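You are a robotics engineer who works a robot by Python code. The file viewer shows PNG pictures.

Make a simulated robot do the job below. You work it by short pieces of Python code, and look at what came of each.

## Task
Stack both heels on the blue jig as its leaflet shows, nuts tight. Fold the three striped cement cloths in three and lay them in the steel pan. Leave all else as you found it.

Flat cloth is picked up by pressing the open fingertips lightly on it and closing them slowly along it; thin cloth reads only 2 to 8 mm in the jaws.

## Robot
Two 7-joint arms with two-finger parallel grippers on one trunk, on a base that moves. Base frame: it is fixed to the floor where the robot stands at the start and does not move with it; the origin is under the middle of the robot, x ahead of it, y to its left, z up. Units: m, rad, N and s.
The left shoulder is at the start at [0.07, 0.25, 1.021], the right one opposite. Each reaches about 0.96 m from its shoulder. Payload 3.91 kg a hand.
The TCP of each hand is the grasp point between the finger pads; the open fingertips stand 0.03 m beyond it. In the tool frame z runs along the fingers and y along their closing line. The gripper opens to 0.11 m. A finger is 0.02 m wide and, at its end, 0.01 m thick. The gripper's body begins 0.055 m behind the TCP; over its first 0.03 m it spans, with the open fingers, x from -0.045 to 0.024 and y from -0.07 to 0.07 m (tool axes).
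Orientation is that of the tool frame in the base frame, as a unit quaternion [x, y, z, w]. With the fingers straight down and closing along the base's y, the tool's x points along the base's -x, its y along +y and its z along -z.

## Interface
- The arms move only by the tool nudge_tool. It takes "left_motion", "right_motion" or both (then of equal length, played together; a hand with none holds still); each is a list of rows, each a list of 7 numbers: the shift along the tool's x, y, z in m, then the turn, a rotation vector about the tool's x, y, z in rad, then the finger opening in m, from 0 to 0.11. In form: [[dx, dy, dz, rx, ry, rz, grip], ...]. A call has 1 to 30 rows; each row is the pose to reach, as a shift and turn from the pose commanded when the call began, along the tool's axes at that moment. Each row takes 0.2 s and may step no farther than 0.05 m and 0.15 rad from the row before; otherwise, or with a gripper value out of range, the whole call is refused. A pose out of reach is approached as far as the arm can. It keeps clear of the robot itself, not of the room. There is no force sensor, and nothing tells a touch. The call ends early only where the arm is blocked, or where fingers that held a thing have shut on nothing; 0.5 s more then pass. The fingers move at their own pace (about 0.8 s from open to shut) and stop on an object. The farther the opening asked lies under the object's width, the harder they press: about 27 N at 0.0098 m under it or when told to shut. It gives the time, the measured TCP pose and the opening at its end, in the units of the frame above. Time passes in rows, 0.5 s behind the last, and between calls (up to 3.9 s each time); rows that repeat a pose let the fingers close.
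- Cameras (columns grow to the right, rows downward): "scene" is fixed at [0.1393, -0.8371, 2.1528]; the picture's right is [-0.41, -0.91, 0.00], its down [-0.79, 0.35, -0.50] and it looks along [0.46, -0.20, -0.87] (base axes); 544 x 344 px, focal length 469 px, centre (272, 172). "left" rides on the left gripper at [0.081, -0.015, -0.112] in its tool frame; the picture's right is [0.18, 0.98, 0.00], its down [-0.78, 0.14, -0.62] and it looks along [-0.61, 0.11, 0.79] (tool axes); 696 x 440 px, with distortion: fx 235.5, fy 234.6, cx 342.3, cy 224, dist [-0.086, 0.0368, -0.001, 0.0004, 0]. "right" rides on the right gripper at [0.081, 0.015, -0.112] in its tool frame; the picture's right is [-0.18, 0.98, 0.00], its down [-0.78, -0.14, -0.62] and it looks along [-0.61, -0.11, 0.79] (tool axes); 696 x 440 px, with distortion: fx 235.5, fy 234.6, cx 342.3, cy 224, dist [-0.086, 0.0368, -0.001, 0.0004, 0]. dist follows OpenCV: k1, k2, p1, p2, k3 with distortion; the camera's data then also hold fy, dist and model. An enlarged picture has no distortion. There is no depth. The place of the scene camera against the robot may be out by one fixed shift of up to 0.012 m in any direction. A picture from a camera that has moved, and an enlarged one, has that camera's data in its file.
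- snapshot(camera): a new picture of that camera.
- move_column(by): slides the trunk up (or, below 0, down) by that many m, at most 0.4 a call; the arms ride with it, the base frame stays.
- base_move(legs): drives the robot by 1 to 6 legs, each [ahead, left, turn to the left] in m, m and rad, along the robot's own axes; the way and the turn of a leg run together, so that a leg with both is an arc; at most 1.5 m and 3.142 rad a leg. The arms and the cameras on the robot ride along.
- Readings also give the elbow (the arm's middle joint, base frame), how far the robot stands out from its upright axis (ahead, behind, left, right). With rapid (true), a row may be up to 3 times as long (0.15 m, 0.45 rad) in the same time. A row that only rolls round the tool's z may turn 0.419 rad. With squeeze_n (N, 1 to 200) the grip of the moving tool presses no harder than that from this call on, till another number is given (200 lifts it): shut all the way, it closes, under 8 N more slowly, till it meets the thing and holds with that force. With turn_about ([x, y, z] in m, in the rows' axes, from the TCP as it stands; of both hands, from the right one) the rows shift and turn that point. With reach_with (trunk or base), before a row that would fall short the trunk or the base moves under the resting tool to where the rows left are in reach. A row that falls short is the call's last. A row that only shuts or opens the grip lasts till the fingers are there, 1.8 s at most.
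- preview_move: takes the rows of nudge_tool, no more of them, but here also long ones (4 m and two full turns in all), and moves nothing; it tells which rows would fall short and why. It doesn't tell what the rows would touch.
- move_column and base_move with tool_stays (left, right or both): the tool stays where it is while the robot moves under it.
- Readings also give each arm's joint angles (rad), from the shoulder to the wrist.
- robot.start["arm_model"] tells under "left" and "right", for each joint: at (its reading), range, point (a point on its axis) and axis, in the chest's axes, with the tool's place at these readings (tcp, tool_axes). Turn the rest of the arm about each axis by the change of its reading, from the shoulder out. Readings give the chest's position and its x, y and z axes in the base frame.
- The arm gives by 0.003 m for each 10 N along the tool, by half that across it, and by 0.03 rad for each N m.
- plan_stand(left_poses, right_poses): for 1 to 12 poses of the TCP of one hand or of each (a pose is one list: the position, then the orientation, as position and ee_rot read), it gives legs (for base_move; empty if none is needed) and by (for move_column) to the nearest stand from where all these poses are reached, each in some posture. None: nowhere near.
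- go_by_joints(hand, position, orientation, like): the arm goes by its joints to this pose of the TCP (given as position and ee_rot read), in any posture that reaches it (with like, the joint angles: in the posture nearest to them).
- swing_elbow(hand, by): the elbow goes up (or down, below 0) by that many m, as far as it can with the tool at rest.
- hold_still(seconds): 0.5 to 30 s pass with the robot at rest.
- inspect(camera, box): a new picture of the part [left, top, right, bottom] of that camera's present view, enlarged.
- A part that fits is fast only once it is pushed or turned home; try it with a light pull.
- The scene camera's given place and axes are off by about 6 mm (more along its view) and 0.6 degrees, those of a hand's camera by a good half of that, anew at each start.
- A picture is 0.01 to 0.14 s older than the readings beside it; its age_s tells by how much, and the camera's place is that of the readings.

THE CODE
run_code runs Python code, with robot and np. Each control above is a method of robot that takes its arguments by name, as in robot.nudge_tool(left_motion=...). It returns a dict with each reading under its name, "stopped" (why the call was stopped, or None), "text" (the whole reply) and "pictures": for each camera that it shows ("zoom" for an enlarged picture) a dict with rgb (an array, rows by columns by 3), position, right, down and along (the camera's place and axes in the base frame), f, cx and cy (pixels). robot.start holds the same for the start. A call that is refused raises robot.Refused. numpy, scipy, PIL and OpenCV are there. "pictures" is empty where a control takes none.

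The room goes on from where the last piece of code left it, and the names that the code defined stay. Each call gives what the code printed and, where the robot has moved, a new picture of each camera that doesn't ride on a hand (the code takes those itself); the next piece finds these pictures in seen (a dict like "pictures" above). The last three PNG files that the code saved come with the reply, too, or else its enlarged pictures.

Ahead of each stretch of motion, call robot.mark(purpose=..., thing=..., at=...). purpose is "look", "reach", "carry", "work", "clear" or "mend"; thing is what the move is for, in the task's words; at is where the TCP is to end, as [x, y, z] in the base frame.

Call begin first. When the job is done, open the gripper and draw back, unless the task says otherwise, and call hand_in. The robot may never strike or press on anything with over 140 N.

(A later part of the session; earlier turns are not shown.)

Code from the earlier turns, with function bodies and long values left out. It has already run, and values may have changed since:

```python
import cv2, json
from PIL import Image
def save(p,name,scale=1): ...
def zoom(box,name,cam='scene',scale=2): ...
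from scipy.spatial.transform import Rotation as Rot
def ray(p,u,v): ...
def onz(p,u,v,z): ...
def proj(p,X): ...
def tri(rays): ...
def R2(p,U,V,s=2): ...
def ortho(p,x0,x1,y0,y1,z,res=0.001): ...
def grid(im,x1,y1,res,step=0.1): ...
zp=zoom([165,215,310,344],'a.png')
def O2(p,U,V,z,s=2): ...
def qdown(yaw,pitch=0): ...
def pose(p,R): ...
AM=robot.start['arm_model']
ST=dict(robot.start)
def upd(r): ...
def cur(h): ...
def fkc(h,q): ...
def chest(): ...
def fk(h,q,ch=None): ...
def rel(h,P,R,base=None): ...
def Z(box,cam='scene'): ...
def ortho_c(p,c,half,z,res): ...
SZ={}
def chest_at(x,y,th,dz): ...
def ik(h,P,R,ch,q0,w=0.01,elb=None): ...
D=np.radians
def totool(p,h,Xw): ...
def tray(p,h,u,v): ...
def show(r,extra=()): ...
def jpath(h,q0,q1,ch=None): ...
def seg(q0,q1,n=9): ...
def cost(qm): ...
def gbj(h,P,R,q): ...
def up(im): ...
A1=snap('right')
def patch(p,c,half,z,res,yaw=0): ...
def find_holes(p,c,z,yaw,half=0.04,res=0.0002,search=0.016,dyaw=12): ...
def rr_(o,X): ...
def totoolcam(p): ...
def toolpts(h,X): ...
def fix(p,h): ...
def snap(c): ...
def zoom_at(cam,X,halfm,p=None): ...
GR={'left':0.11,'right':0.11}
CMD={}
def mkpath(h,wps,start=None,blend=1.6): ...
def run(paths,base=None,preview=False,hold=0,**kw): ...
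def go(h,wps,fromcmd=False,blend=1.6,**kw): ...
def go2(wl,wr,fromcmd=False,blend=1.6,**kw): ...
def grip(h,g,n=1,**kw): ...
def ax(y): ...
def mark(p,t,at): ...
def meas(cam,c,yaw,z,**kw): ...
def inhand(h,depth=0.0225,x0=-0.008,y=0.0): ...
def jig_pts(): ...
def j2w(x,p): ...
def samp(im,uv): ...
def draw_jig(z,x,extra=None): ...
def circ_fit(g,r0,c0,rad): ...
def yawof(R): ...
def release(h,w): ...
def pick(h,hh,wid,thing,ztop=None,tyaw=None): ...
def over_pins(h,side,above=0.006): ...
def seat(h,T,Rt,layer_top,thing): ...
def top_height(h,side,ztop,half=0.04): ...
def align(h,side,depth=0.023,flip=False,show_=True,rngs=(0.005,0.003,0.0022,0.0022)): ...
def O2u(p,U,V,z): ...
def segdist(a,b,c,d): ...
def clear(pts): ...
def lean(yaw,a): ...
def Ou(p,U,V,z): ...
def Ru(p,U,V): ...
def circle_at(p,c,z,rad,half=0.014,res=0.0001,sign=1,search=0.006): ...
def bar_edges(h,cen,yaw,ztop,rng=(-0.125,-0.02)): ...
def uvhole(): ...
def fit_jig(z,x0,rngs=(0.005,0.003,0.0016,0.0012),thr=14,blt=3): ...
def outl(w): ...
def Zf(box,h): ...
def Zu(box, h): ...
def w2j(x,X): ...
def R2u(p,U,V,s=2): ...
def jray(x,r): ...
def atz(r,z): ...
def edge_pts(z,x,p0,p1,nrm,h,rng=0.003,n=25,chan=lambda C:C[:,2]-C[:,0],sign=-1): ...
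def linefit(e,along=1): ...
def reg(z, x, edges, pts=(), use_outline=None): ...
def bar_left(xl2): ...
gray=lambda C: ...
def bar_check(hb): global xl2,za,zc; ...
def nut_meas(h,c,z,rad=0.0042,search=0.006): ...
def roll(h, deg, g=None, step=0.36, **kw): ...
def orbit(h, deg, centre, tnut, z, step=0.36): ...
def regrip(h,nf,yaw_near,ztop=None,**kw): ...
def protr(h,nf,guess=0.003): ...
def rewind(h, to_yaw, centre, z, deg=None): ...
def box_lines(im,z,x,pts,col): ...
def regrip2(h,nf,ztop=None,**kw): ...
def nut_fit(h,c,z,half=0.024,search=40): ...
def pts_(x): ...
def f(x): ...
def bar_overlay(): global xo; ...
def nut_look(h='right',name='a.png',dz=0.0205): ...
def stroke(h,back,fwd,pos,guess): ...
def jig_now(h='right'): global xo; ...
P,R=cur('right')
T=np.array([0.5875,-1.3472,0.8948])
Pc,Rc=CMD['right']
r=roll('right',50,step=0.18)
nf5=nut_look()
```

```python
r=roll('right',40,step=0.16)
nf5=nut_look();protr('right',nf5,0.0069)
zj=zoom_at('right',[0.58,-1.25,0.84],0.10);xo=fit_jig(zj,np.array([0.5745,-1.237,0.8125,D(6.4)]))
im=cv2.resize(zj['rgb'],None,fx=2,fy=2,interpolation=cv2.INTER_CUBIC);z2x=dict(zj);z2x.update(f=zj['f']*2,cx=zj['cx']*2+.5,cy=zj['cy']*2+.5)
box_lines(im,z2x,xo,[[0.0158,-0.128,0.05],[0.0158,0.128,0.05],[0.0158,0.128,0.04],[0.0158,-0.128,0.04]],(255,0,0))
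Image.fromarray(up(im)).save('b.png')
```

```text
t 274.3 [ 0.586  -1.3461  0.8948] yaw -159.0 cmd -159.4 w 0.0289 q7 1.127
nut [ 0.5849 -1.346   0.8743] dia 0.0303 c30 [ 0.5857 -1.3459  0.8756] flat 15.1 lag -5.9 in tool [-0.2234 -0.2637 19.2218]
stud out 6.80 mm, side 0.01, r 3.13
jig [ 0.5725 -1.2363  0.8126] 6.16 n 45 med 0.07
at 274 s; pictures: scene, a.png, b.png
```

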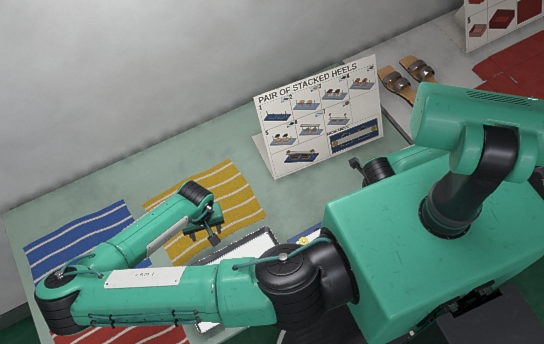

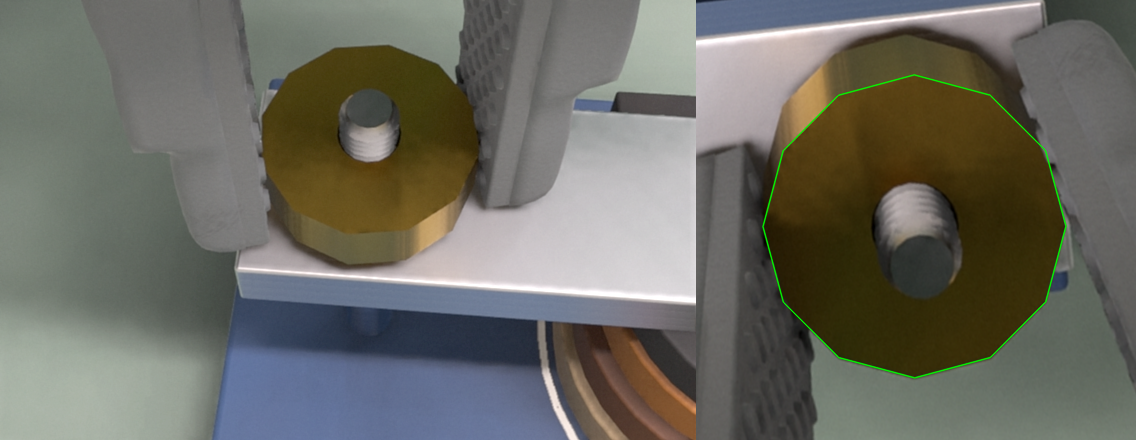

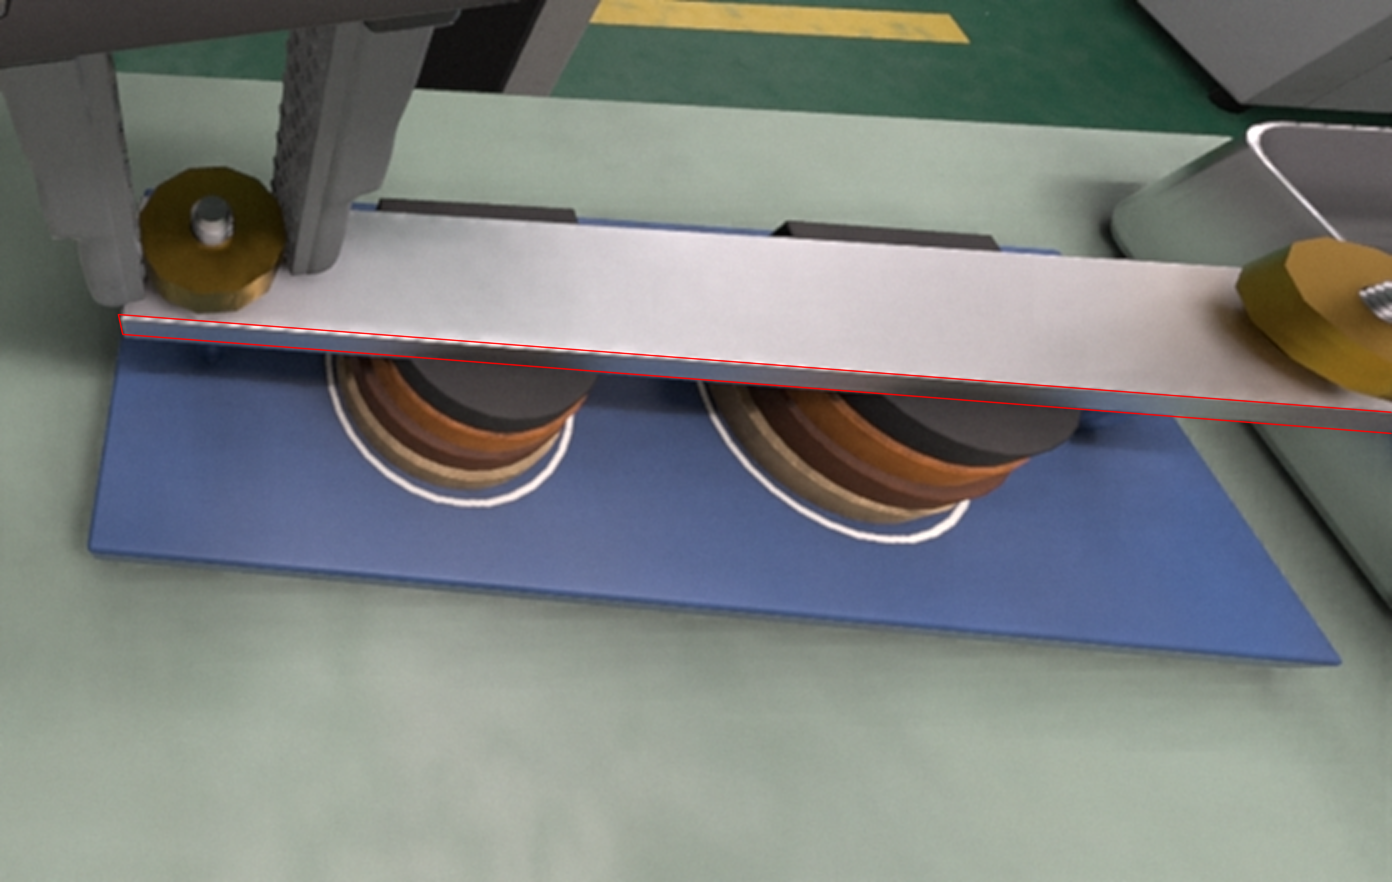

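```python
def cmask(im,col):
    f=im.astype(np.float32)+1;r,g,b=f[...,0],f[...,1],f[...,2]
    m={'yellow':(r>1.45*b)&(g>1.25*b)&(r>g),'blue':(b>1.35*r)&(b>1.15*g),'red':(r>1.4*g)&(r>1.4*b)}[col]
    return m.astype(np.uint8)
def cloth_poly(p,col,c,half=0.24,z=0.797,res=0.001,yaw=0):
    im,w=patch(p,c,half,z,res,yaw);m=cmask(im,col);m=cv2.morphologyEx(m,cv2.MORPH_OPEN,np.ones((3,3),np.uint8));m=cv2.morphologyEx(m,cv2.MORPH_CLOSE,np.ones((15,15),np.uint8))
    cn=max(cv2.findContours(m,cv2.RETR_EXTERNAL,cv2.CHAIN_APPROX_NONE)[0],key=cv2.contourArea)[:,0]
    W=np.array([w(r,c_) for c_,r in cn]);return W,im,cn
def corners(W,yaw):
    u=W@ax(yaw);v=W@ax(yaw+np.pi/2)
    return dict(BL=W[(u+v).argmax()],BR=W[(u-v).argmax()],FR=W[(-u-v).argmax()],FL=W[(v-u).argmax()])
CL={};tiles=[]
for col,c in(('yellow',[0.815,-0.90]),('blue',[0.82,-0.53]),('red',[0.54,-0.555])):
    W,im,cn=cloth_poly(SZ[col],col,c);CL[col]=corners(W,D(7));print(col,{k:v[:2] for k,v in CL[col].items()});tiles.append(im)
    k=CL[col];print([np.linalg.norm(k[a]-k[b]).round(3) for a,b in(('BL','BR'),('FL','FR'),('BL','FL'),('BR','FR'))])
Image.fromarray(np.hstack(tiles)).save('a.png')
pL=snap('left');o=ortho(pL,0.38,1.05,-1.2,-0.3,0.80,0.0008);Image.fromarray(grid(o,1.05,-0.3,0.0008,0.1)).save('b.png')
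print('pan rim',tri([Ru(pL,222,318),R2(zp,210,320)]),tri([Ru(pL,530,313),R2(zp,700,62)]))
o=ortho(fix(A1,'right'),0.35,0.7,-0.78,-0.3,0.795,0.0008);Image.fromarray(grid(o,0.7,-0.3,0.0008,0.05)).save('c.png')
```

```text
yellow {'BL': array([ 0.914, -0.725]), 'BR': array([ 0.964, -1.045]), 'FR': array([ 0.716, -1.077]), 'FL': array([ 0.667, -0.755])}
[np.float64(0.324), np.float64(0.326), np.float64(0.249), np.float64(0.25)]
blue {'BL': array([ 0.922, -0.354]), 'BR': array([ 0.959, -0.677]), 'FR': array([ 0.711, -0.698]), 'FL': array([ 0.673, -0.375])}
[np.float64(0.325), np.float64(0.325), np.float64(0.25), np.float64(0.249)]
red {'BL': array([ 0.642, -0.38 ]), 'BR': array([ 0.685, -0.703]), 'FR': array([ 0.449, -0.727]), 'FL': array([ 0.6  , -0.388])}
[np.float64(0.326), np.float64(0.371), np.float64(0.043), np.float64(0.237)]
pan rim (array([ 0.6368, -0.7524,  0.843 ]), [np.float64(0.003134398165632457), np.float64(0.003134398165632302)]) (array([ 0.6654, -1.0536,  0.8497]), [np.float64(0.00440146769546926), np.float64(0.004401467695469381)])
at 274 s; pictures: a.png, b.png, c.png
```

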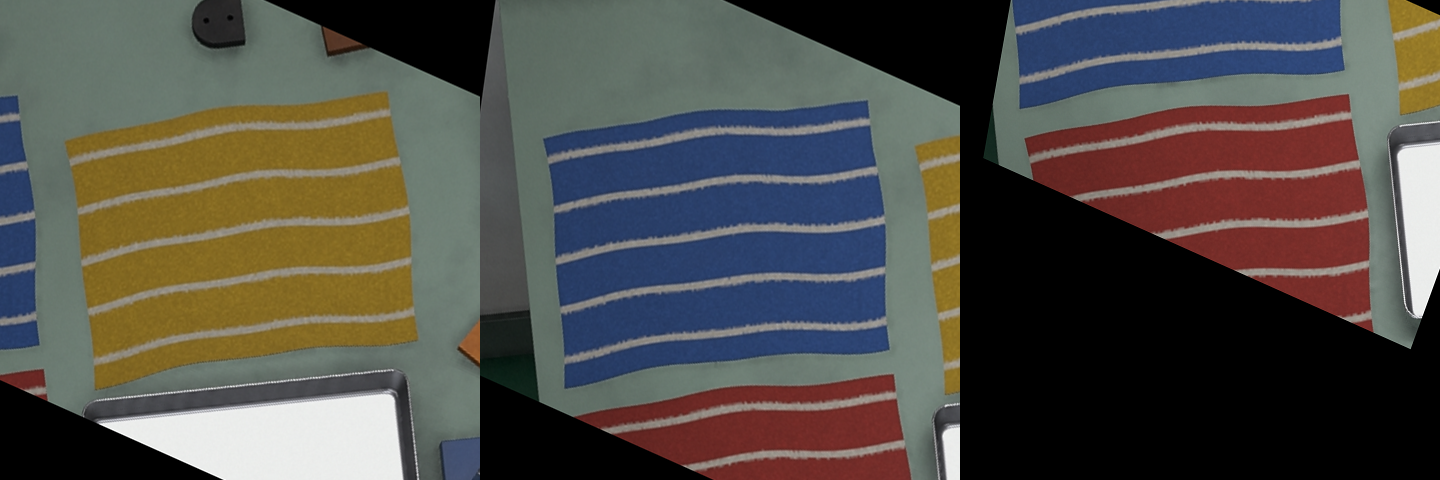

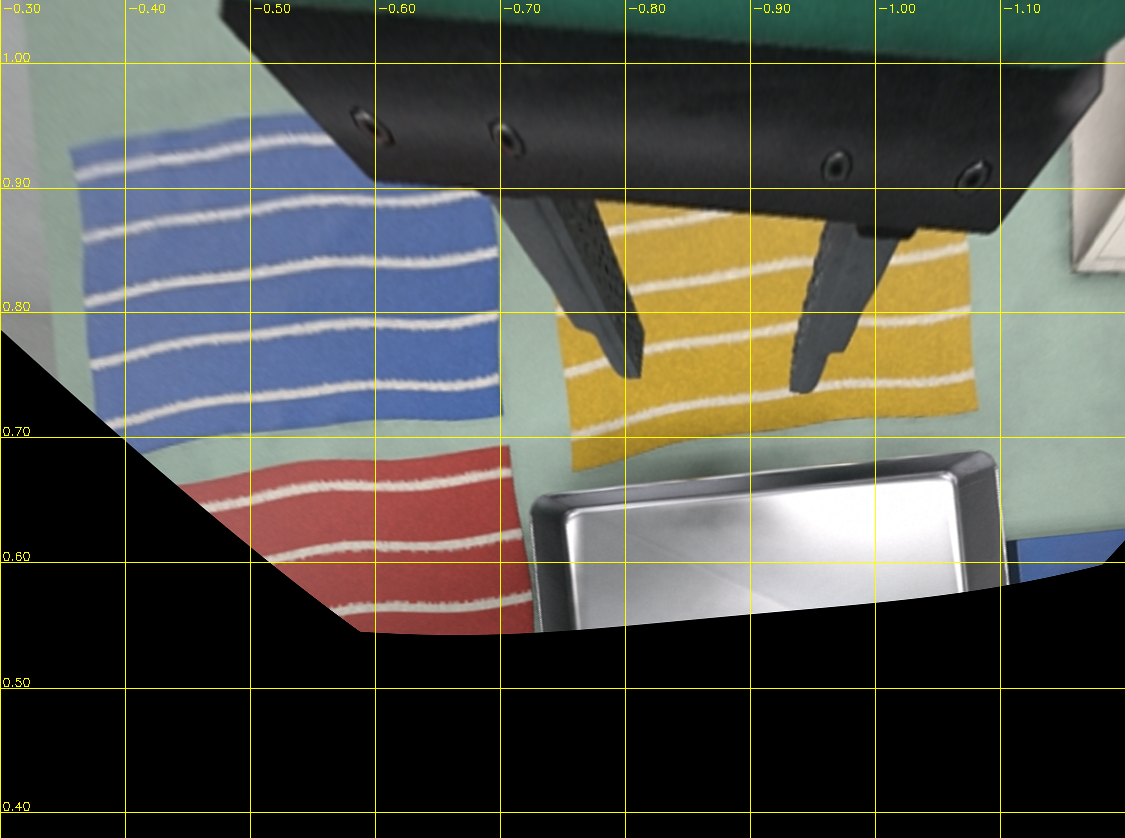

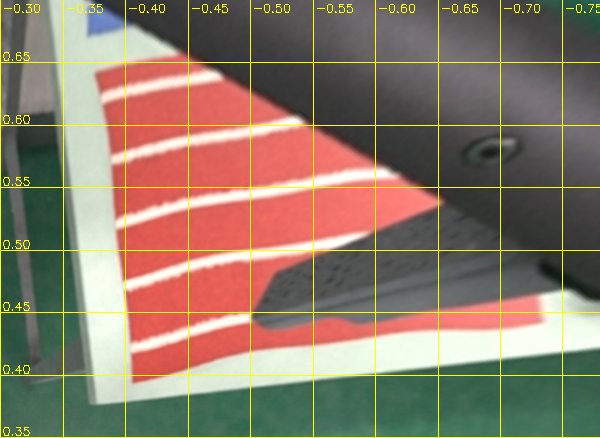

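```python
Pc,Rc=CMD['right'];mark('clear','first nut',[0.78,-1.43,1.0])
release('right',0.043)
P,R=cur('right')
r=go('right',[(P+[0,0,0.018],None,None,0.02),(P+[0.002,-0.002,0.045],None),([0.77,-1.43,1.0],qdown(D(-179)),0.045)]);show(r)
mark('reach','yellow cloth',[0.82,-1.02,1.0])
bx,by,bt=ST['robot x, y, heading']
def leg_to(x,y,th):
    bx,by,bt=ST['robot x, y, heading'];d=np.array([x-bx,y-by]);dt=th-bt;a=bt+dt/2;k=1 if abs(dt)<1e-6 else (dt/2)/np.sin(dt/2)
    return [float(k*(d[0]*np.cos(a)+d[1]*np.sin(a))),float(k*(-d[0]*np.sin(a)+d[1]*np.cos(a))),float(dt)]
print(leg_to(0.27,-0.88,0.13))
r=upd(robot.base_move(legs=[leg_to(0.27,-0.88,0.13)],tool_stays='left'));show(r)
r=upd(robot.move_column(by=-0.14,tool_stays='both'));show(r)
Image.fromarray(np.hstack([up(snap('left')['rgb']),up(snap('right')['rgb'])])).save('b.png')
```

```text
t 277.9 stopped None
left [ 0.6803 -0.8799  0.9694] ypr [-5.   0.1 -0.1] w 0.0605 q [ 1.11  1.16 -1.74  2.06 -2.05  1.15 -2.2 ] elb [ 0.49 -0.6   1.32]
right [ 0.7691 -1.4306  1.0014] ypr [-179.3    0.1    0.2] w 0.0429 q [ 0.99  0.82 -1.4   1.88 -2.03  1.45  1.04] elb [ 0.57 -1.74  1.25]
base [0.2607, -1.2077, -0.006] chest [0.263, -1.2095, 1.4017]
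[0.029609330594697572, 0.3267458856200655, 0.136]
t 285.2 stopped None
left [ 0.6793 -0.874   0.9696] ypr [-4.8 -0.1 -0.1] w 0.0605 q [ 1.08  0.22 -1.72  1.8  -2.1   1.45 -1.71] elb [ 0.64 -0.51  1.21]
right [ 0.8036 -1.0243  1.0005] ypr [-171.1    0.2    0.2] w 0.0429 q [ 0.99  0.82 -1.4   1.88 -2.03  1.45  1.04] elb [ 0.65 -1.36  1.25]
base [0.2643, -0.8803, 0.137] chest [0.272, -0.8778, 1.4015]
t 287.8 stopped None
left [ 0.6791 -0.874   0.9704] ypr [-4.8 -0.2 -0.1] w 0.0605 q [ 1.25  0.22 -1.55  1.96 -1.88  1.64 -1.63] elb [ 0.66 -0.5   1.14]
right [ 0.803  -1.0244  1.0012] ypr [-171.2    0.3    0.4] w 0.0429 q [ 1.18  0.85 -1.28  2.02 -1.82  1.67  1.1 ] elb [ 0.66 -1.37  1.16]
base [0.2643, -0.8804, 0.137] chest [0.2717, -0.8773, 1.2638]
at 288 s; pictures: scene, b.png
```

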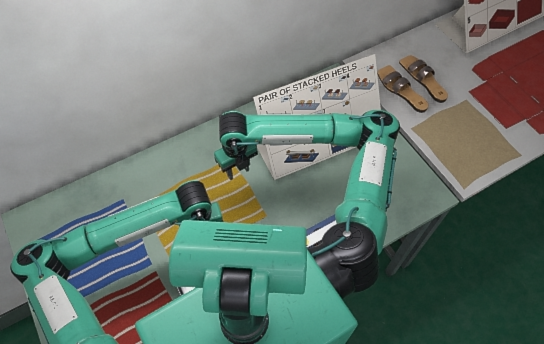

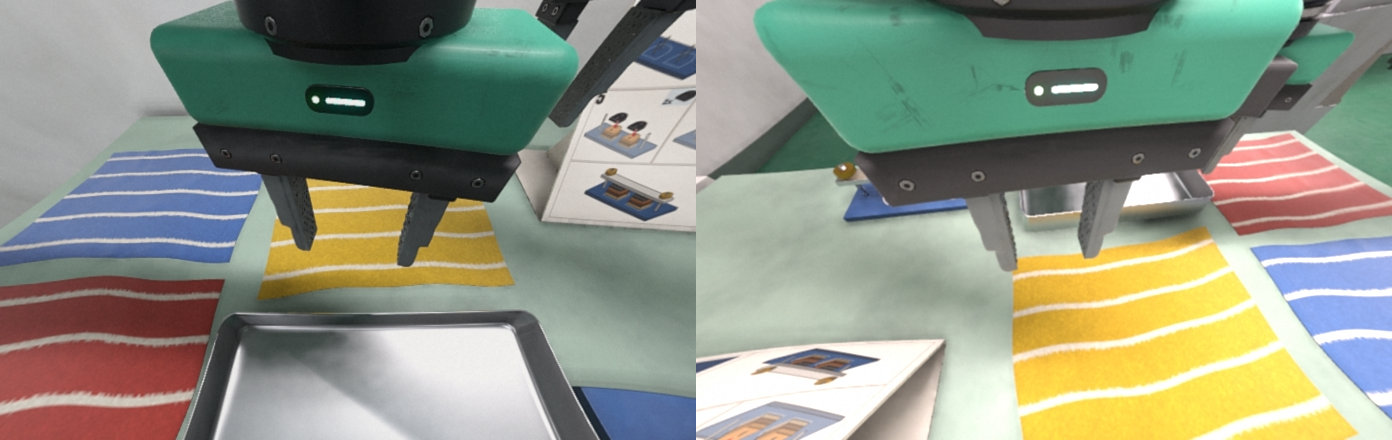

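```python
k=CL['yellow'];CY=D(7.9);u=ax(CY);v=ax(CY+np.pi/2)
off={'left':np.array([0.007,-0.003,0.0]),'right':np.array([0.003,-0.001,0.0])}
Gn=k['FR']+0.024*u+0.026*v+off['left'];Gf=k['BR']-0.024*u+0.026*v+off['right'];Gn[2]=0.872;Gf[2]=0.868
wl=[([Gn[0],Gn[1]+0.03,0.93],qdown(CY),0.044),(Gn,None,None,0.03)]
wr=[([Gf[0]-0.01,Gf[1],0.94],qdown(CY-np.pi),0.044),(Gf,None,None,0.03)]
print(go2(wl,wr,preview=True))
mark('reach','yellow cloth',Gf)
r=go2(wl,wr);show(r)
def both(name='b.png'):
    a,b=snap('left'),snap('right');Image.fromarray(np.hstack([up(a['rgb']),up(b['rgb'])])).save(name);return a,b
both()
def near_view(h,z,half=0.06,res=0.0002,c=None):
    P,R=cur(h);c=P if c is None else c;zz=zoom_at(h,[c[0],c[1],z],half*0.9);im,w=patch(zz,c,half,z,res,CY)
    n=len(im)//2;cv2.drawMarker(im,(n,n),(255,0,0),0,12);return im,w
a,wa=near_view('left',0.799);b,wb=near_view('right',0.796)
Image.fromarray(np.hstack([a,b])).save('a.png')
```

```text
every row is in reach
t 290.5 stopped None
left [ 0.7427 -1.0497  0.8715] ypr [ 7.9  0.1 -0.2] w 0.0437 q [ 1.14 -0.24 -1.63  1.28 -1.99  1.49 -1.59] elb [ 0.66 -0.69  1.1 ]
right [ 0.9402 -1.0217  0.8681] ypr [-172.1   -0.1   -0.1] w 0.0429 q [ 1.09  0.64 -1.34  1.43 -1.94  1.45  0.76] elb [ 0.69 -1.3   1.11]
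base [0.2643, -0.8804, 0.137] chest [0.2723, -0.878, 1.2611]
at 290 s; pictures: scene, b.png, a.png
```

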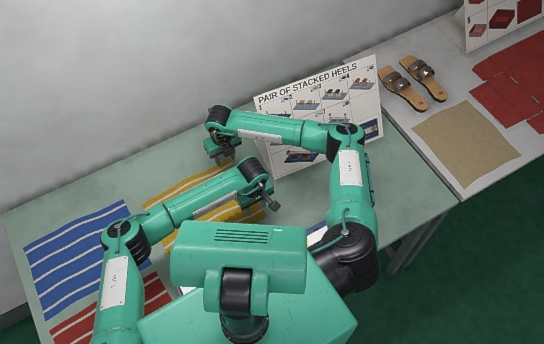

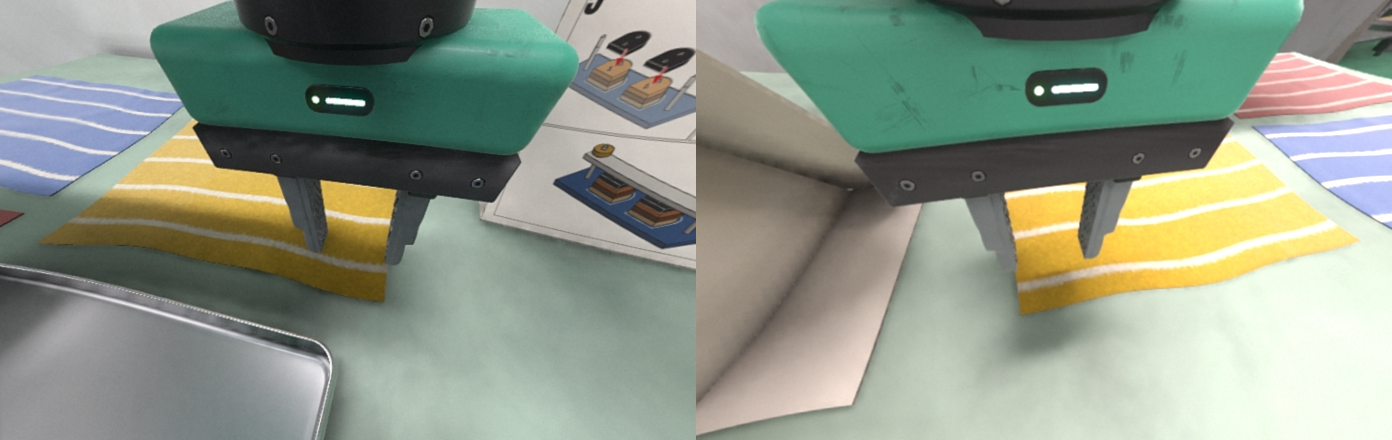

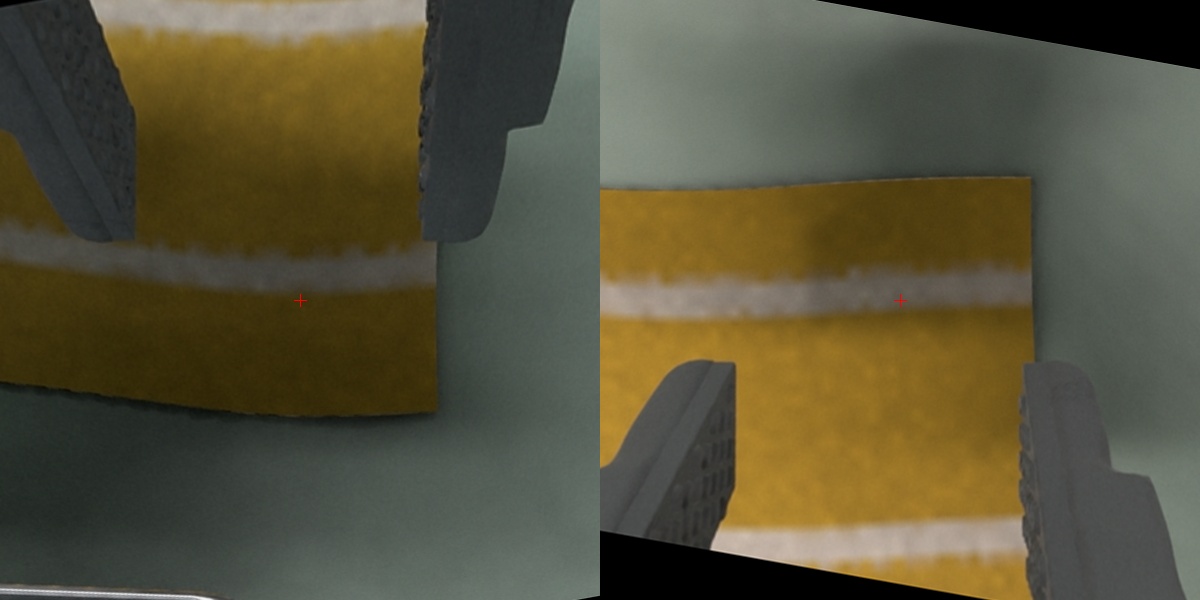

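```python
Pl,Rl=cur('left');Pr,Rr=cur('right')
Tl=np.r_[Pl[:2],0.8285];Tr=np.r_[Pr[:2],0.8250]
mark('reach','yellow cloth',Tr)
r=go2([(Tl+[0,0,0.008],qdown(CY),None,0.018),(Tl,None,None,0.005)],[(Tr+[0,0,0.008],qdown(CY-np.pi),None,0.018),(Tr,None,None,0.005)],blend=1.2);show(r)
def lag():
    for h in('left','right'): print(h,'lag mm',((cur(h)[0]-CMD[h][0])*1000).round(1),'w',ST[h+'_width'])
lag()
def close_views(name='a.png',half=0.045):
    ims=[]
    for h in('left','right'):
        P,R=cur(h);zz=zoom_at(h,P+R.apply([0,0,0.03]),half);ims.append(up(zz['rgb'])[:440,:696])
    Image.fromarray(np.hstack(ims)).save(name)
close_views()
```

```text
t 291.6 stopped None
left [ 0.7427 -1.0495  0.833 ] ypr [ 7.8 -0.   0.2] w 0.0437 q [ 1.09 -0.26 -1.68  1.21 -2.01  1.44 -1.62] elb [ 0.65 -0.69  1.08]
right [ 0.9397 -1.0214  0.8268] ypr [-172.1    0.    -0.1] w 0.0429 q [ 1.04  0.61 -1.36  1.36 -1.97  1.38  0.74] elb [ 0.69 -1.29  1.1 ]
base [0.2643, -0.8804, 0.137] chest [0.2709, -0.878, 1.2616]
left lag mm [0.  0.2 4.5] w 0.0437
right lag mm [-0.5  0.3  1.8] w 0.0429
at 292 s; pictures: scene, a.png
```

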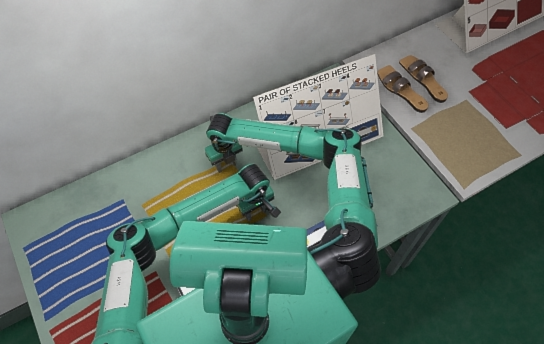

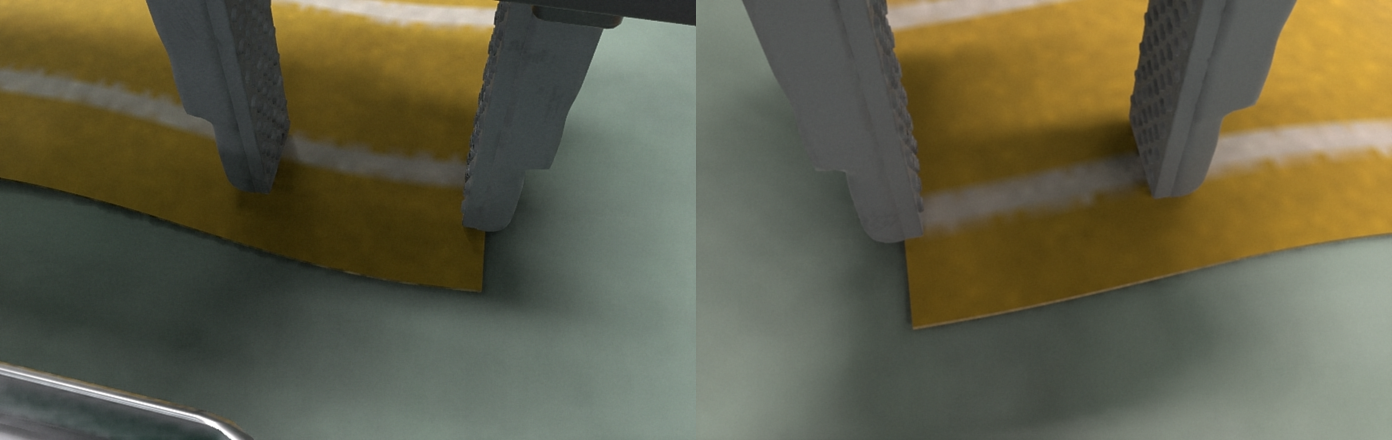

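```python
def pinch(shift,press=0.0018,n=8,hs=('left','right'),w_end=0.0):
    rows={}
    for h in hs:
        Pc,Rc=CMD[h];P,R=cur(h);dz=(P[2]-press)-Pc[2];w0=GR[h];sh=shift[h] if isinstance(shift,dict) else shift;rr=[]
        for i in range(1,n+1):
            t=i/n;d=np.array(sh)*t+[0,0,dz];rr.append([*map(float,Rc.inv().apply(d)),0,0,0,float(w0+(w_end-w0)*t)])
        rr+= [rr[-1]]*2;rows[h+'_motion']=rr;CMD[h]=(Pc+d,Rc);GR[h]=w_end
    r=upd(robot.nudge_tool(**rows))
    if r['stopped']: print('!!',r['stopped'])
    lag();return r
mark('work','yellow cloth',cur('right')[0]+0.019*v)
r=pinch(0.019*v)
close_views();both();
```

```text
left lag mm [-0.2 -0.5  1.9] w 0.0023
right lag mm [ 0.1 -0.3  1.6] w 0.0023
at 294 s; pictures: scene, a.png, b.png
```

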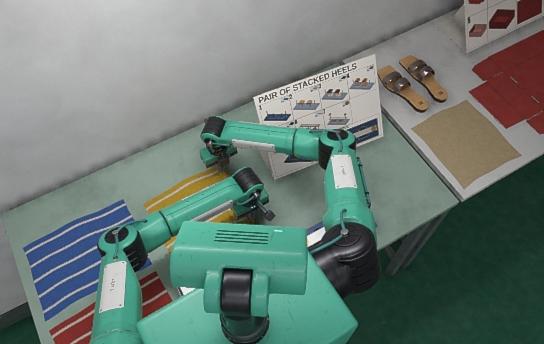

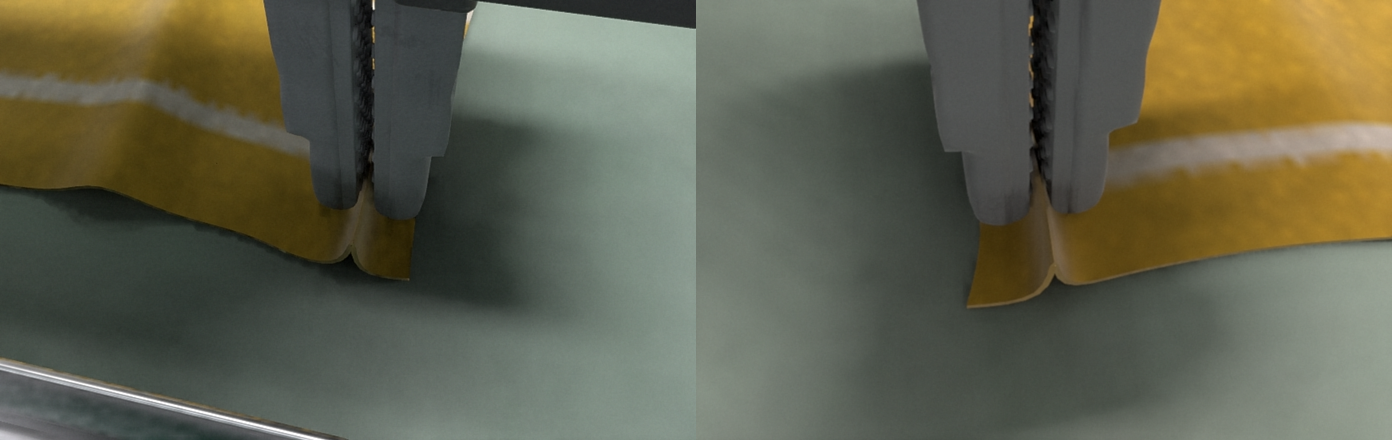

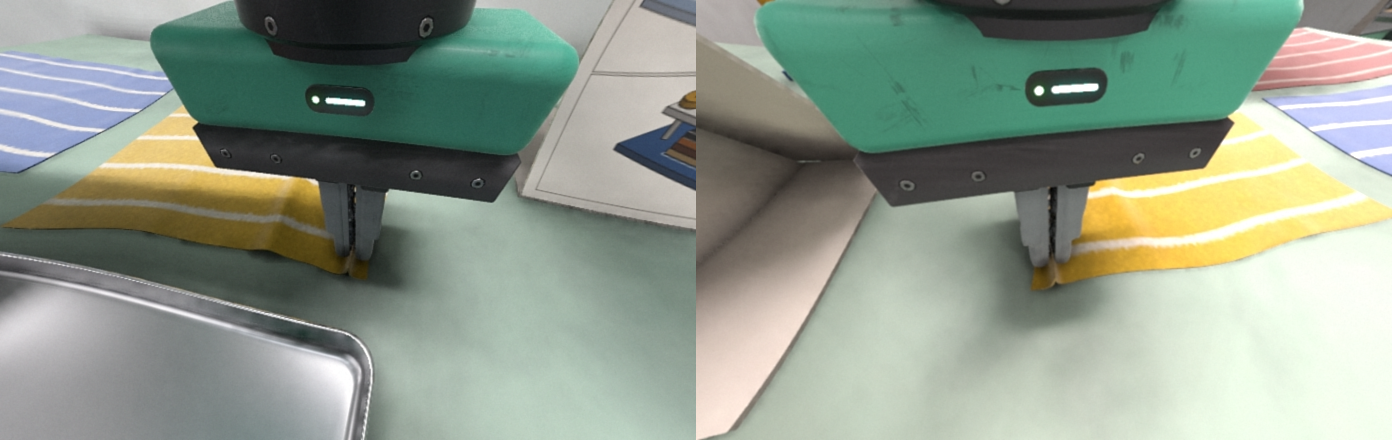

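```python
a,b=snap('left'),snap('right')
print('FL',Ou(a,3,227,0.802),'was',CL['yellow']['FL']+off['left']);print('BL',Ou(b,1391-696,219,0.796),'was',CL['yellow']['BL']+off['right'])
def strip(p,h,z,s0=-0.06,s1=0.34,t0=-0.06,t1=0.08,res=0.0003,c=None):
    c=cur(h)[0] if c is None else c
    ss=np.arange(s1,s0,-res);tt=np.arange(t1,t0,-res);Sg,Tg=np.meshgrid(ss,tt);X=np.r_[c[:2],z]+Sg.reshape(-1,1)*v+Tg.reshape(-1,1)*u
    uv=proj(p,X).astype(np.float32);im=cv2.remap(p['rgb'],uv[:,0].reshape(Sg.shape),uv[:,1].reshape(Sg.shape),cv2.INTER_CUBIC)
    for s in np.arange(np.ceil(s0/0.05)*0.05,s1,0.05):
        cc=int((s1-s)/res);cv2.line(im,(cc,0),(cc,len(im)),(255,0,0),1);cv2.putText(im,'%d'%round(s*1000),(cc+2,12),0,0.45,(255,0,0),1)
    r0=int(t1/res);cv2.line(im,(0,r0),(im.shape[1],r0),(255,0,0),1);return im
Image.fromarray(np.vstack([strip(b,'right',0.796,t0=-0.06,t1=0.05),strip(a,'left',0.802,t0=-0.05,t1=0.06)])).save('a.png')
```

```text
FL [ 0.6737 -0.7692  0.802 ] was [ 0.674 -0.758  0.797]
BL [ 0.9193 -0.7431  0.796 ] was [ 0.917 -0.726  0.797]
at 294 s; pictures: a.png
```

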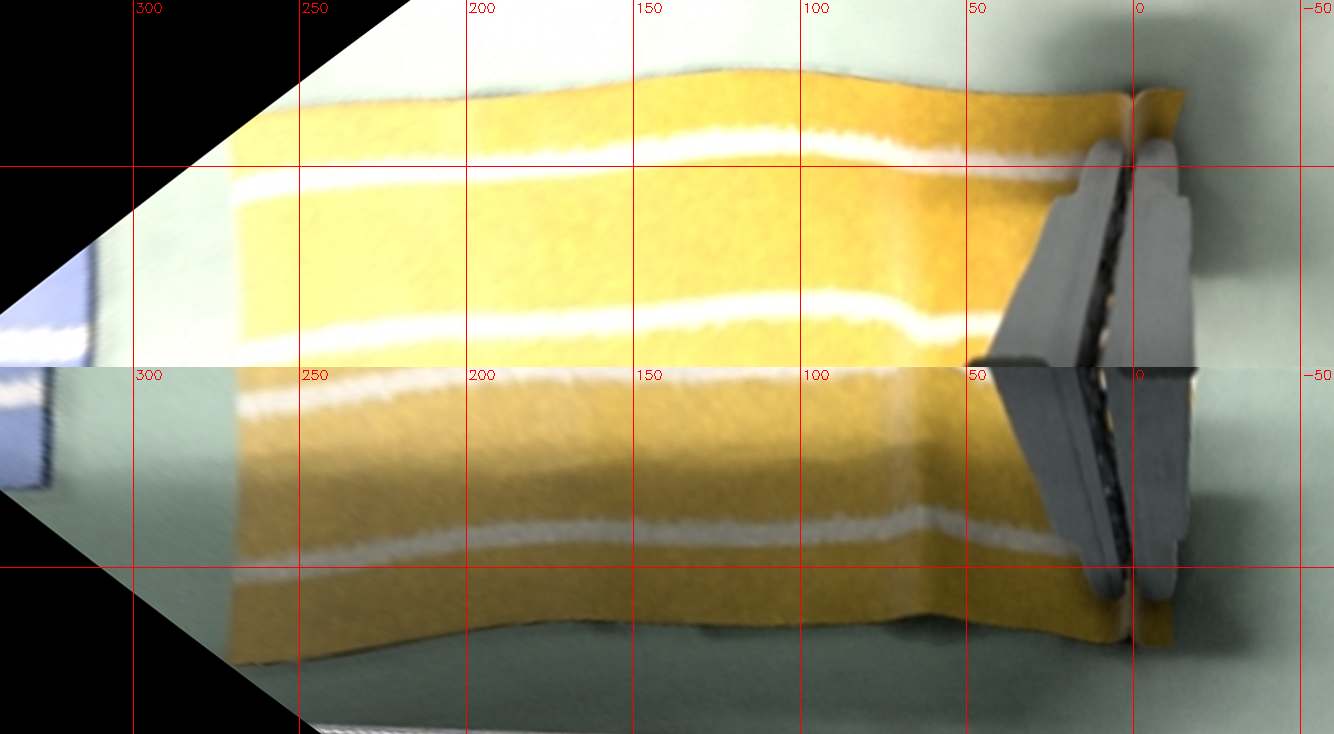

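```python
import inspect as _i
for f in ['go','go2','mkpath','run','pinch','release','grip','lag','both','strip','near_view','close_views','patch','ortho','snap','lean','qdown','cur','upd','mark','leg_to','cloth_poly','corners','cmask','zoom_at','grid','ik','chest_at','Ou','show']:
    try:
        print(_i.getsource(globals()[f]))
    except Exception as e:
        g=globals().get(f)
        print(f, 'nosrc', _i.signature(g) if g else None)
print(CMD,GR)
both('now')
```

```text
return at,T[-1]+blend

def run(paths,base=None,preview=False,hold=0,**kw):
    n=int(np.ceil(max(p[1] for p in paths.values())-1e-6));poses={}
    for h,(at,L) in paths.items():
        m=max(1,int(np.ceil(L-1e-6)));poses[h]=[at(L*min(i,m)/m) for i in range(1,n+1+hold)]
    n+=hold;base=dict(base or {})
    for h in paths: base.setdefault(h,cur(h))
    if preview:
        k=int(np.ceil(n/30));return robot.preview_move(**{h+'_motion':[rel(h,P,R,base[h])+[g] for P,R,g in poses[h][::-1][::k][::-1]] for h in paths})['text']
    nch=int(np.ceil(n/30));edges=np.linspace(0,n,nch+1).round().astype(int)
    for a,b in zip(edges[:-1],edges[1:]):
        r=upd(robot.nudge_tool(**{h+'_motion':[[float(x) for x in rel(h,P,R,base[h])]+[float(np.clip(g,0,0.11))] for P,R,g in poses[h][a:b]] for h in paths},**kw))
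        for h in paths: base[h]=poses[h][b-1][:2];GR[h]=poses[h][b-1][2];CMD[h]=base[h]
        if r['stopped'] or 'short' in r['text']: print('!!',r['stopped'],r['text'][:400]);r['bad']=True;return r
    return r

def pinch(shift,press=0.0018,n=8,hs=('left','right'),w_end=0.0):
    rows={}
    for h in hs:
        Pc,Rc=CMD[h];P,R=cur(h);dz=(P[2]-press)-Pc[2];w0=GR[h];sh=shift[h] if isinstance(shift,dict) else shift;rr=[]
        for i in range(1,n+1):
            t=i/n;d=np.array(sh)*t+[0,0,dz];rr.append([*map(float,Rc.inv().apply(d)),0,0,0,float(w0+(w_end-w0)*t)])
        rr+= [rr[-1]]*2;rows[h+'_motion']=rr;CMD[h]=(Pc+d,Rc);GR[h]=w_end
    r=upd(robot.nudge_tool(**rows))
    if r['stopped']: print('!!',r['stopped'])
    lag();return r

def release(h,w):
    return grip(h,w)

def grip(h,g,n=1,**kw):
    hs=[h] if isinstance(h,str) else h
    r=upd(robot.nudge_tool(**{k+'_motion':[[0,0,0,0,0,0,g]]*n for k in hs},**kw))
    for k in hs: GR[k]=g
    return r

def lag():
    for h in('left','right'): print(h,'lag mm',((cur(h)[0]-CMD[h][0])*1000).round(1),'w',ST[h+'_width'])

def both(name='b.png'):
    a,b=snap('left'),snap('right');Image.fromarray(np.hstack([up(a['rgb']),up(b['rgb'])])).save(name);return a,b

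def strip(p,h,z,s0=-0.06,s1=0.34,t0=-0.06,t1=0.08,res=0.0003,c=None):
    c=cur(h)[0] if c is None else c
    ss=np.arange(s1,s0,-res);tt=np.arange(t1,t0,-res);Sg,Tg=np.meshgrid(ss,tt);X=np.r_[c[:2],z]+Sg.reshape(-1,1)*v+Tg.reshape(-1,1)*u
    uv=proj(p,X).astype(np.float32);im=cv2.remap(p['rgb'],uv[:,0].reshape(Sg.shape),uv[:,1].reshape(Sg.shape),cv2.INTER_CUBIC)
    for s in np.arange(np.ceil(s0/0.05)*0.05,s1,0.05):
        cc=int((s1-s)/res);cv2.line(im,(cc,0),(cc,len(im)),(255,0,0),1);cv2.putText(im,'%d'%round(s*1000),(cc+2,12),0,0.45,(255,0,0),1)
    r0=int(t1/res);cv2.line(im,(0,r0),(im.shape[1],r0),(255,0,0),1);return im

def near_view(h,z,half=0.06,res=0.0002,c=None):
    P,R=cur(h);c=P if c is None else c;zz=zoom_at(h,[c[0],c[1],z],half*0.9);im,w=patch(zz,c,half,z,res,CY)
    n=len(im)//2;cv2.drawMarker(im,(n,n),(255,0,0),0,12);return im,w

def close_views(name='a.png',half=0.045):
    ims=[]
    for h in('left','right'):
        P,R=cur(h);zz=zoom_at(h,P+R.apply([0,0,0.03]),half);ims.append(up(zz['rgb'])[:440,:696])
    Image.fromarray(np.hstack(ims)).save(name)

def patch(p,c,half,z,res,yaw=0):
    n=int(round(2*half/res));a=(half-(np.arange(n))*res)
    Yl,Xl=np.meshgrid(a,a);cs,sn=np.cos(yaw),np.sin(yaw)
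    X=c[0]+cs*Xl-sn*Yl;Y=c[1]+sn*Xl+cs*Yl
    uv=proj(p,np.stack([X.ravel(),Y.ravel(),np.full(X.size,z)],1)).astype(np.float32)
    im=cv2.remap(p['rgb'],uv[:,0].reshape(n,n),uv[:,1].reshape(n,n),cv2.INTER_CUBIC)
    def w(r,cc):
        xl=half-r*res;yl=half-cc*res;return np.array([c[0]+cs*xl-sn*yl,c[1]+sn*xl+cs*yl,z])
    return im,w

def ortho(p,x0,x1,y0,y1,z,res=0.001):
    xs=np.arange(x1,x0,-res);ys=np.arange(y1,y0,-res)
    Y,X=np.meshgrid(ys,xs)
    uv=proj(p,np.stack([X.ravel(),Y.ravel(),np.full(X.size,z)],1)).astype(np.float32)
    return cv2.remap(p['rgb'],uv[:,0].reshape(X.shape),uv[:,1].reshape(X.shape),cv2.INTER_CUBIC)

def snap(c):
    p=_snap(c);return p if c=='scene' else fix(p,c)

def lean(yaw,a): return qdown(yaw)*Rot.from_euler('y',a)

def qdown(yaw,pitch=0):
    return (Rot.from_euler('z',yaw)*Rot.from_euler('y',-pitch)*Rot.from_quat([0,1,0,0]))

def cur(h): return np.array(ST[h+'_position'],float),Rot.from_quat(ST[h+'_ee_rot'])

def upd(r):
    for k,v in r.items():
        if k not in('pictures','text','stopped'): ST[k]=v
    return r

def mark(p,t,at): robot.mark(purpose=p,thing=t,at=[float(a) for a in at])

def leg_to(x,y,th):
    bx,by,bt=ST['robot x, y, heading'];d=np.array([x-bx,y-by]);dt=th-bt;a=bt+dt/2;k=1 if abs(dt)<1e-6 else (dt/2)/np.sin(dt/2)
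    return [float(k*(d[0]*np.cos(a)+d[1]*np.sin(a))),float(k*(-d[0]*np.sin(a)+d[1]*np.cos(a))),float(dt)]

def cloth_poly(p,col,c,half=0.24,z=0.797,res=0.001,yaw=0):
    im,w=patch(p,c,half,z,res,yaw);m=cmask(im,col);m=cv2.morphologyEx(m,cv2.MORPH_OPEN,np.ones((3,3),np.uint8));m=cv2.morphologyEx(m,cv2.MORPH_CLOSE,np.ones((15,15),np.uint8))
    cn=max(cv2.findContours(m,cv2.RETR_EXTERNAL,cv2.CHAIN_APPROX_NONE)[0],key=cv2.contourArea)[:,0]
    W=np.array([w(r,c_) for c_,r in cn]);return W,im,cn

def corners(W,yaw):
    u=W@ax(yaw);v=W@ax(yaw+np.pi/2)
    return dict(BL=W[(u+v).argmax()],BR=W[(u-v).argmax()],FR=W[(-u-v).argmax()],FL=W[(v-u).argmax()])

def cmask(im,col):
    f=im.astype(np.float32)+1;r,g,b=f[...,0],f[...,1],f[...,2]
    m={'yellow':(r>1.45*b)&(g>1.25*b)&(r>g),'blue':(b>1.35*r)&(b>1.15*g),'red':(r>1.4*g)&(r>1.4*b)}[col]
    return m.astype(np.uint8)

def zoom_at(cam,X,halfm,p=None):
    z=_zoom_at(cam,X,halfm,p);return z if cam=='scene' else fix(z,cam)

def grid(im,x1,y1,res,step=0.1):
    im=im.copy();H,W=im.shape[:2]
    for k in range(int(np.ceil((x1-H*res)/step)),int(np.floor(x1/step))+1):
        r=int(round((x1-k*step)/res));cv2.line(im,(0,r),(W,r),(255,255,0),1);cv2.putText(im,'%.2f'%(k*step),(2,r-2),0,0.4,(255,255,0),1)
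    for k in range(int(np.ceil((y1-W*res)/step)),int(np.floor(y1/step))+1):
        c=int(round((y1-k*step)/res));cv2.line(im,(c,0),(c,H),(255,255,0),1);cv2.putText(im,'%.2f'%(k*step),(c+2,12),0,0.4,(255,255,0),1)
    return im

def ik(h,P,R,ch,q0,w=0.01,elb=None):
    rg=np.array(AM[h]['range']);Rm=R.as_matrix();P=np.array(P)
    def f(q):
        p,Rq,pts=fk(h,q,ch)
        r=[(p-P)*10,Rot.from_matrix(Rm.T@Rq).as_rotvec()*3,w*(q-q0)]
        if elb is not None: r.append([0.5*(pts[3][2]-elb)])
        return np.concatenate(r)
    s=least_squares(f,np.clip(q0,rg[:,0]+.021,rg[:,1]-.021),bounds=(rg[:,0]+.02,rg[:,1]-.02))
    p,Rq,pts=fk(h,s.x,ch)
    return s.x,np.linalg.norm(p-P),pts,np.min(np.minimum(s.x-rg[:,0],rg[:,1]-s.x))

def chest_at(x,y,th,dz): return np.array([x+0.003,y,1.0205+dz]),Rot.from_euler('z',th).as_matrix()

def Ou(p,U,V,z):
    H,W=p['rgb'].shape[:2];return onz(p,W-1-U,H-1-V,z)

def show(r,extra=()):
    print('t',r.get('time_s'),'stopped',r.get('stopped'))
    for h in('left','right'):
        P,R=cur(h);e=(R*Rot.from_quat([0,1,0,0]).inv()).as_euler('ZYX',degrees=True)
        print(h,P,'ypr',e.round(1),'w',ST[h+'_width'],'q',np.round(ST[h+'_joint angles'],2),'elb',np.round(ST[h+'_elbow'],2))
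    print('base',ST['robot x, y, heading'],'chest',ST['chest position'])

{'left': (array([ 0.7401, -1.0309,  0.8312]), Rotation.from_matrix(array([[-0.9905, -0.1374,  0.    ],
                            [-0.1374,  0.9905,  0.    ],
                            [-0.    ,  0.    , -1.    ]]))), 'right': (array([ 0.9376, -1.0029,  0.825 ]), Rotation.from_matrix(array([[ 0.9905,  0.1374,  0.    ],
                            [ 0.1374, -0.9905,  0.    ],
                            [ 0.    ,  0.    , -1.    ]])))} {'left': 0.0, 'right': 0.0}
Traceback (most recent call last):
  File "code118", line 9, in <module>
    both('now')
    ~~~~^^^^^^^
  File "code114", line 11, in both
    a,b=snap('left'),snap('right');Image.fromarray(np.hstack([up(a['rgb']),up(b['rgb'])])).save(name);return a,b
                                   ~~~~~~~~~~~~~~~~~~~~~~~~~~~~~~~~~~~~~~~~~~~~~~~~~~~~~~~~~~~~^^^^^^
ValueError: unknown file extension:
at 294 s; pictures: none, as the robot has not moved
```

```python
a,b=both('now.png');show({})
Image.fromarray(snap('scene')['rgb']).resize((1088,688)).save('sc.png')
```

```text
t None stopped None
left [ 0.7399 -1.0314  0.8331] ypr [ 7.6 -0.1 -0. ] w 0.0023 q [ 1.1  -0.2  -1.68  1.28 -2.02  1.43 -1.6 ] elb [ 0.66 -0.67  1.08]
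right [ 0.9377 -1.0032  0.8266] ypr [-172.1   -0.1    0.2] w 0.0023 q [ 1.05  0.58 -1.36  1.36 -1.98  1.4   0.77] elb [ 0.69 -1.28  1.09]
base [0.2643, -0.8804, 0.137] chest [0.2712, -0.8783, 1.2613]
at 294 s; pictures: now.png, sc.png
```

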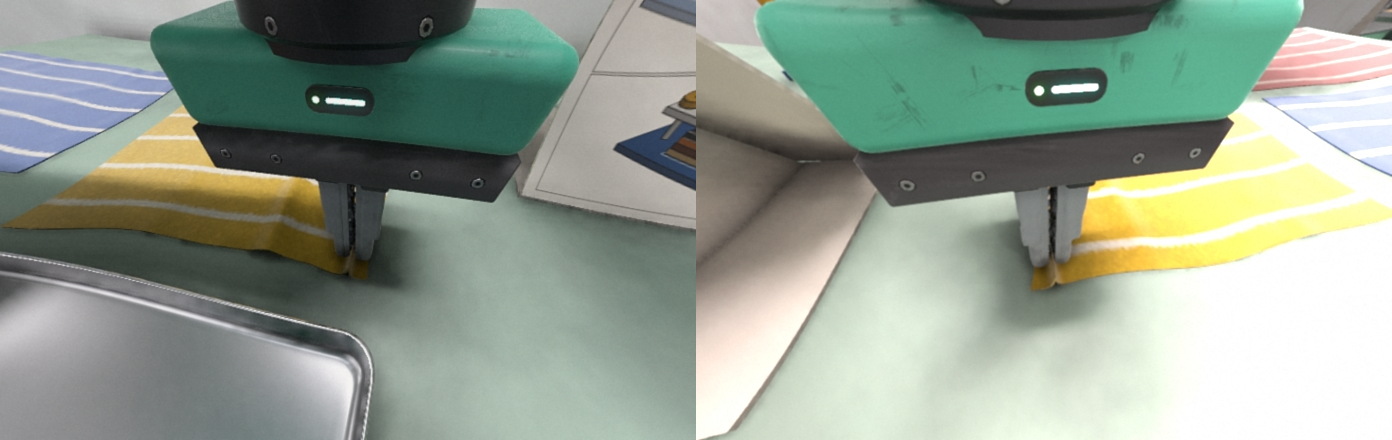

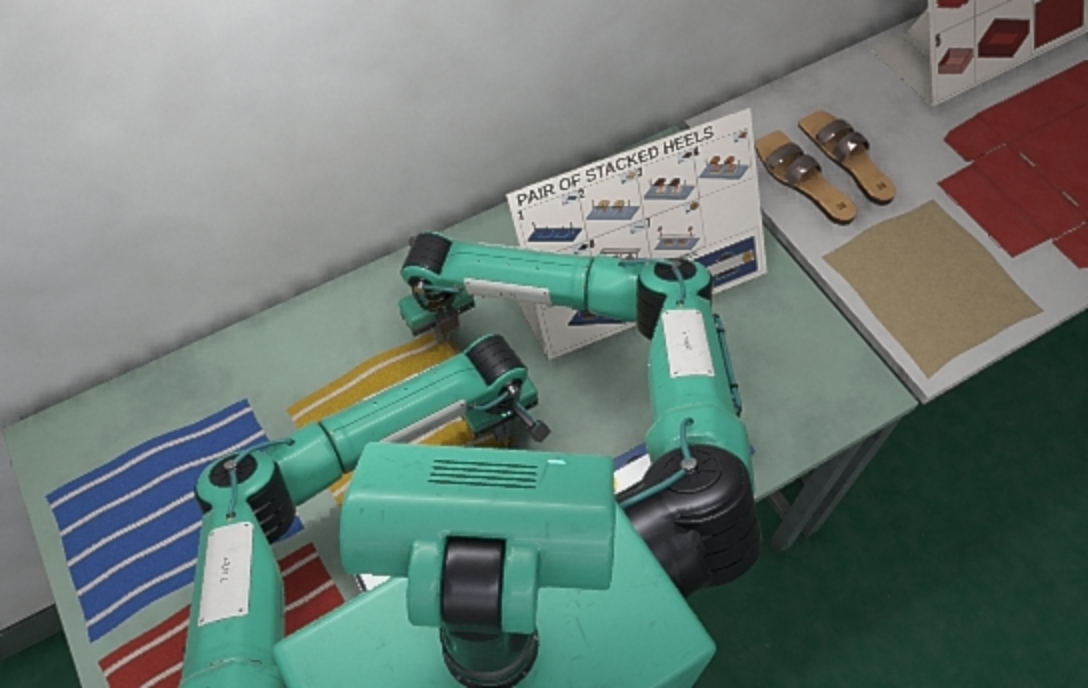

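```python
def tipwp(h,T0,R0,s,hh,a,g=None,step=0.03,d=None):
    d=v if d is None else d
    R=Rot.from_rotvec(-D(a)*np.cross(d,[0,0,1]))*R0
    return (T0+s*d+[0,0,hh]-R.apply([0,0,0.03]),R,g,step)
T0={h:cur(h)[0]+[0,0,-0.03] for h in('left','right')};R0={h:CMD[h][1] for h in('left','right')}
arc=[(0.008,0.035,5),(0.055,0.072,18),(0.105,0.058,30),(0.14,0.02,38)]
W={h:[tipwp(h,T0[h],R0[h],*a) for a in arc] for h in T0}
print(W['left'][-1][1].apply([0,0,1]),v)
print(go2(W['left'],W['right'],fromcmd=True,preview=True))
for h in W:
    q=np.array(ST[h+'_joint angles'])
    for w in W[h]:
        q,e,pts,m=ik(h,w[0],w[1],chest(),q);print(h,q.round(2),round(e,4),round(m,2),np.round(pts[3],2),np.round(pts[5],2))
print(AM['left']['range'])
```

```text
[ 0.0846 -0.6098 -0.788 ] [-0.1374  0.9905  0.    ]
every row is in reach
left [ 1.13 -0.13 -1.63  1.4  -2.01  1.42 -1.58] 0.0 0.27 [ 0.66 -0.64  1.09] [ 0.74 -1.    1.06]
left [ 1.1   0.12 -1.54  1.7  -2.03  1.29 -1.57] 0.0 0.52 [ 0.65 -0.55  1.08] [ 0.72 -0.91  1.08]
left [ 1.    0.34 -1.51  1.84 -2.07  1.06 -1.68] 0.0 0.67 [ 0.61 -0.46  1.06] [ 0.71 -0.82  1.05]
left [ 0.9   0.48 -1.5   1.84 -2.04  0.85 -1.84] 0.0 0.67 [ 0.56 -0.42  1.04] [ 0.7  -0.76  1.  ]
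right [ 1.1   0.55 -1.38  1.39 -2.01  1.5   0.83] 0.0 0.51 [ 0.71 -1.26  1.11] [ 0.93 -0.98  1.05]
right [ 1.2   0.39 -1.47  1.35 -2.08  1.72  0.96] 0.0 0.29 [ 0.74 -1.2   1.13] [ 0.92 -0.88  1.08]
right [ 1.21  0.17 -1.57  1.17 -2.15  1.83  1.01] 0.0 0.18 [ 0.75 -1.11  1.12] [ 0.91 -0.79  1.05]
right [ 1.17 -0.02 -1.65  0.91 -2.21  1.83  0.99] 0.0 0.17 [ 0.73 -1.04  1.1 ] [ 0.9  -0.73  0.99]
[[-1.15192, 2.96706], [-0.40143, 2.56563], [-2.56563, 2.56563], [0.03491, 2.51327], [-2.86234, 2.86234], [-2.00713, 2.00713], [-3.00197, 3.00197]]
at 294 s; pictures: scene
```

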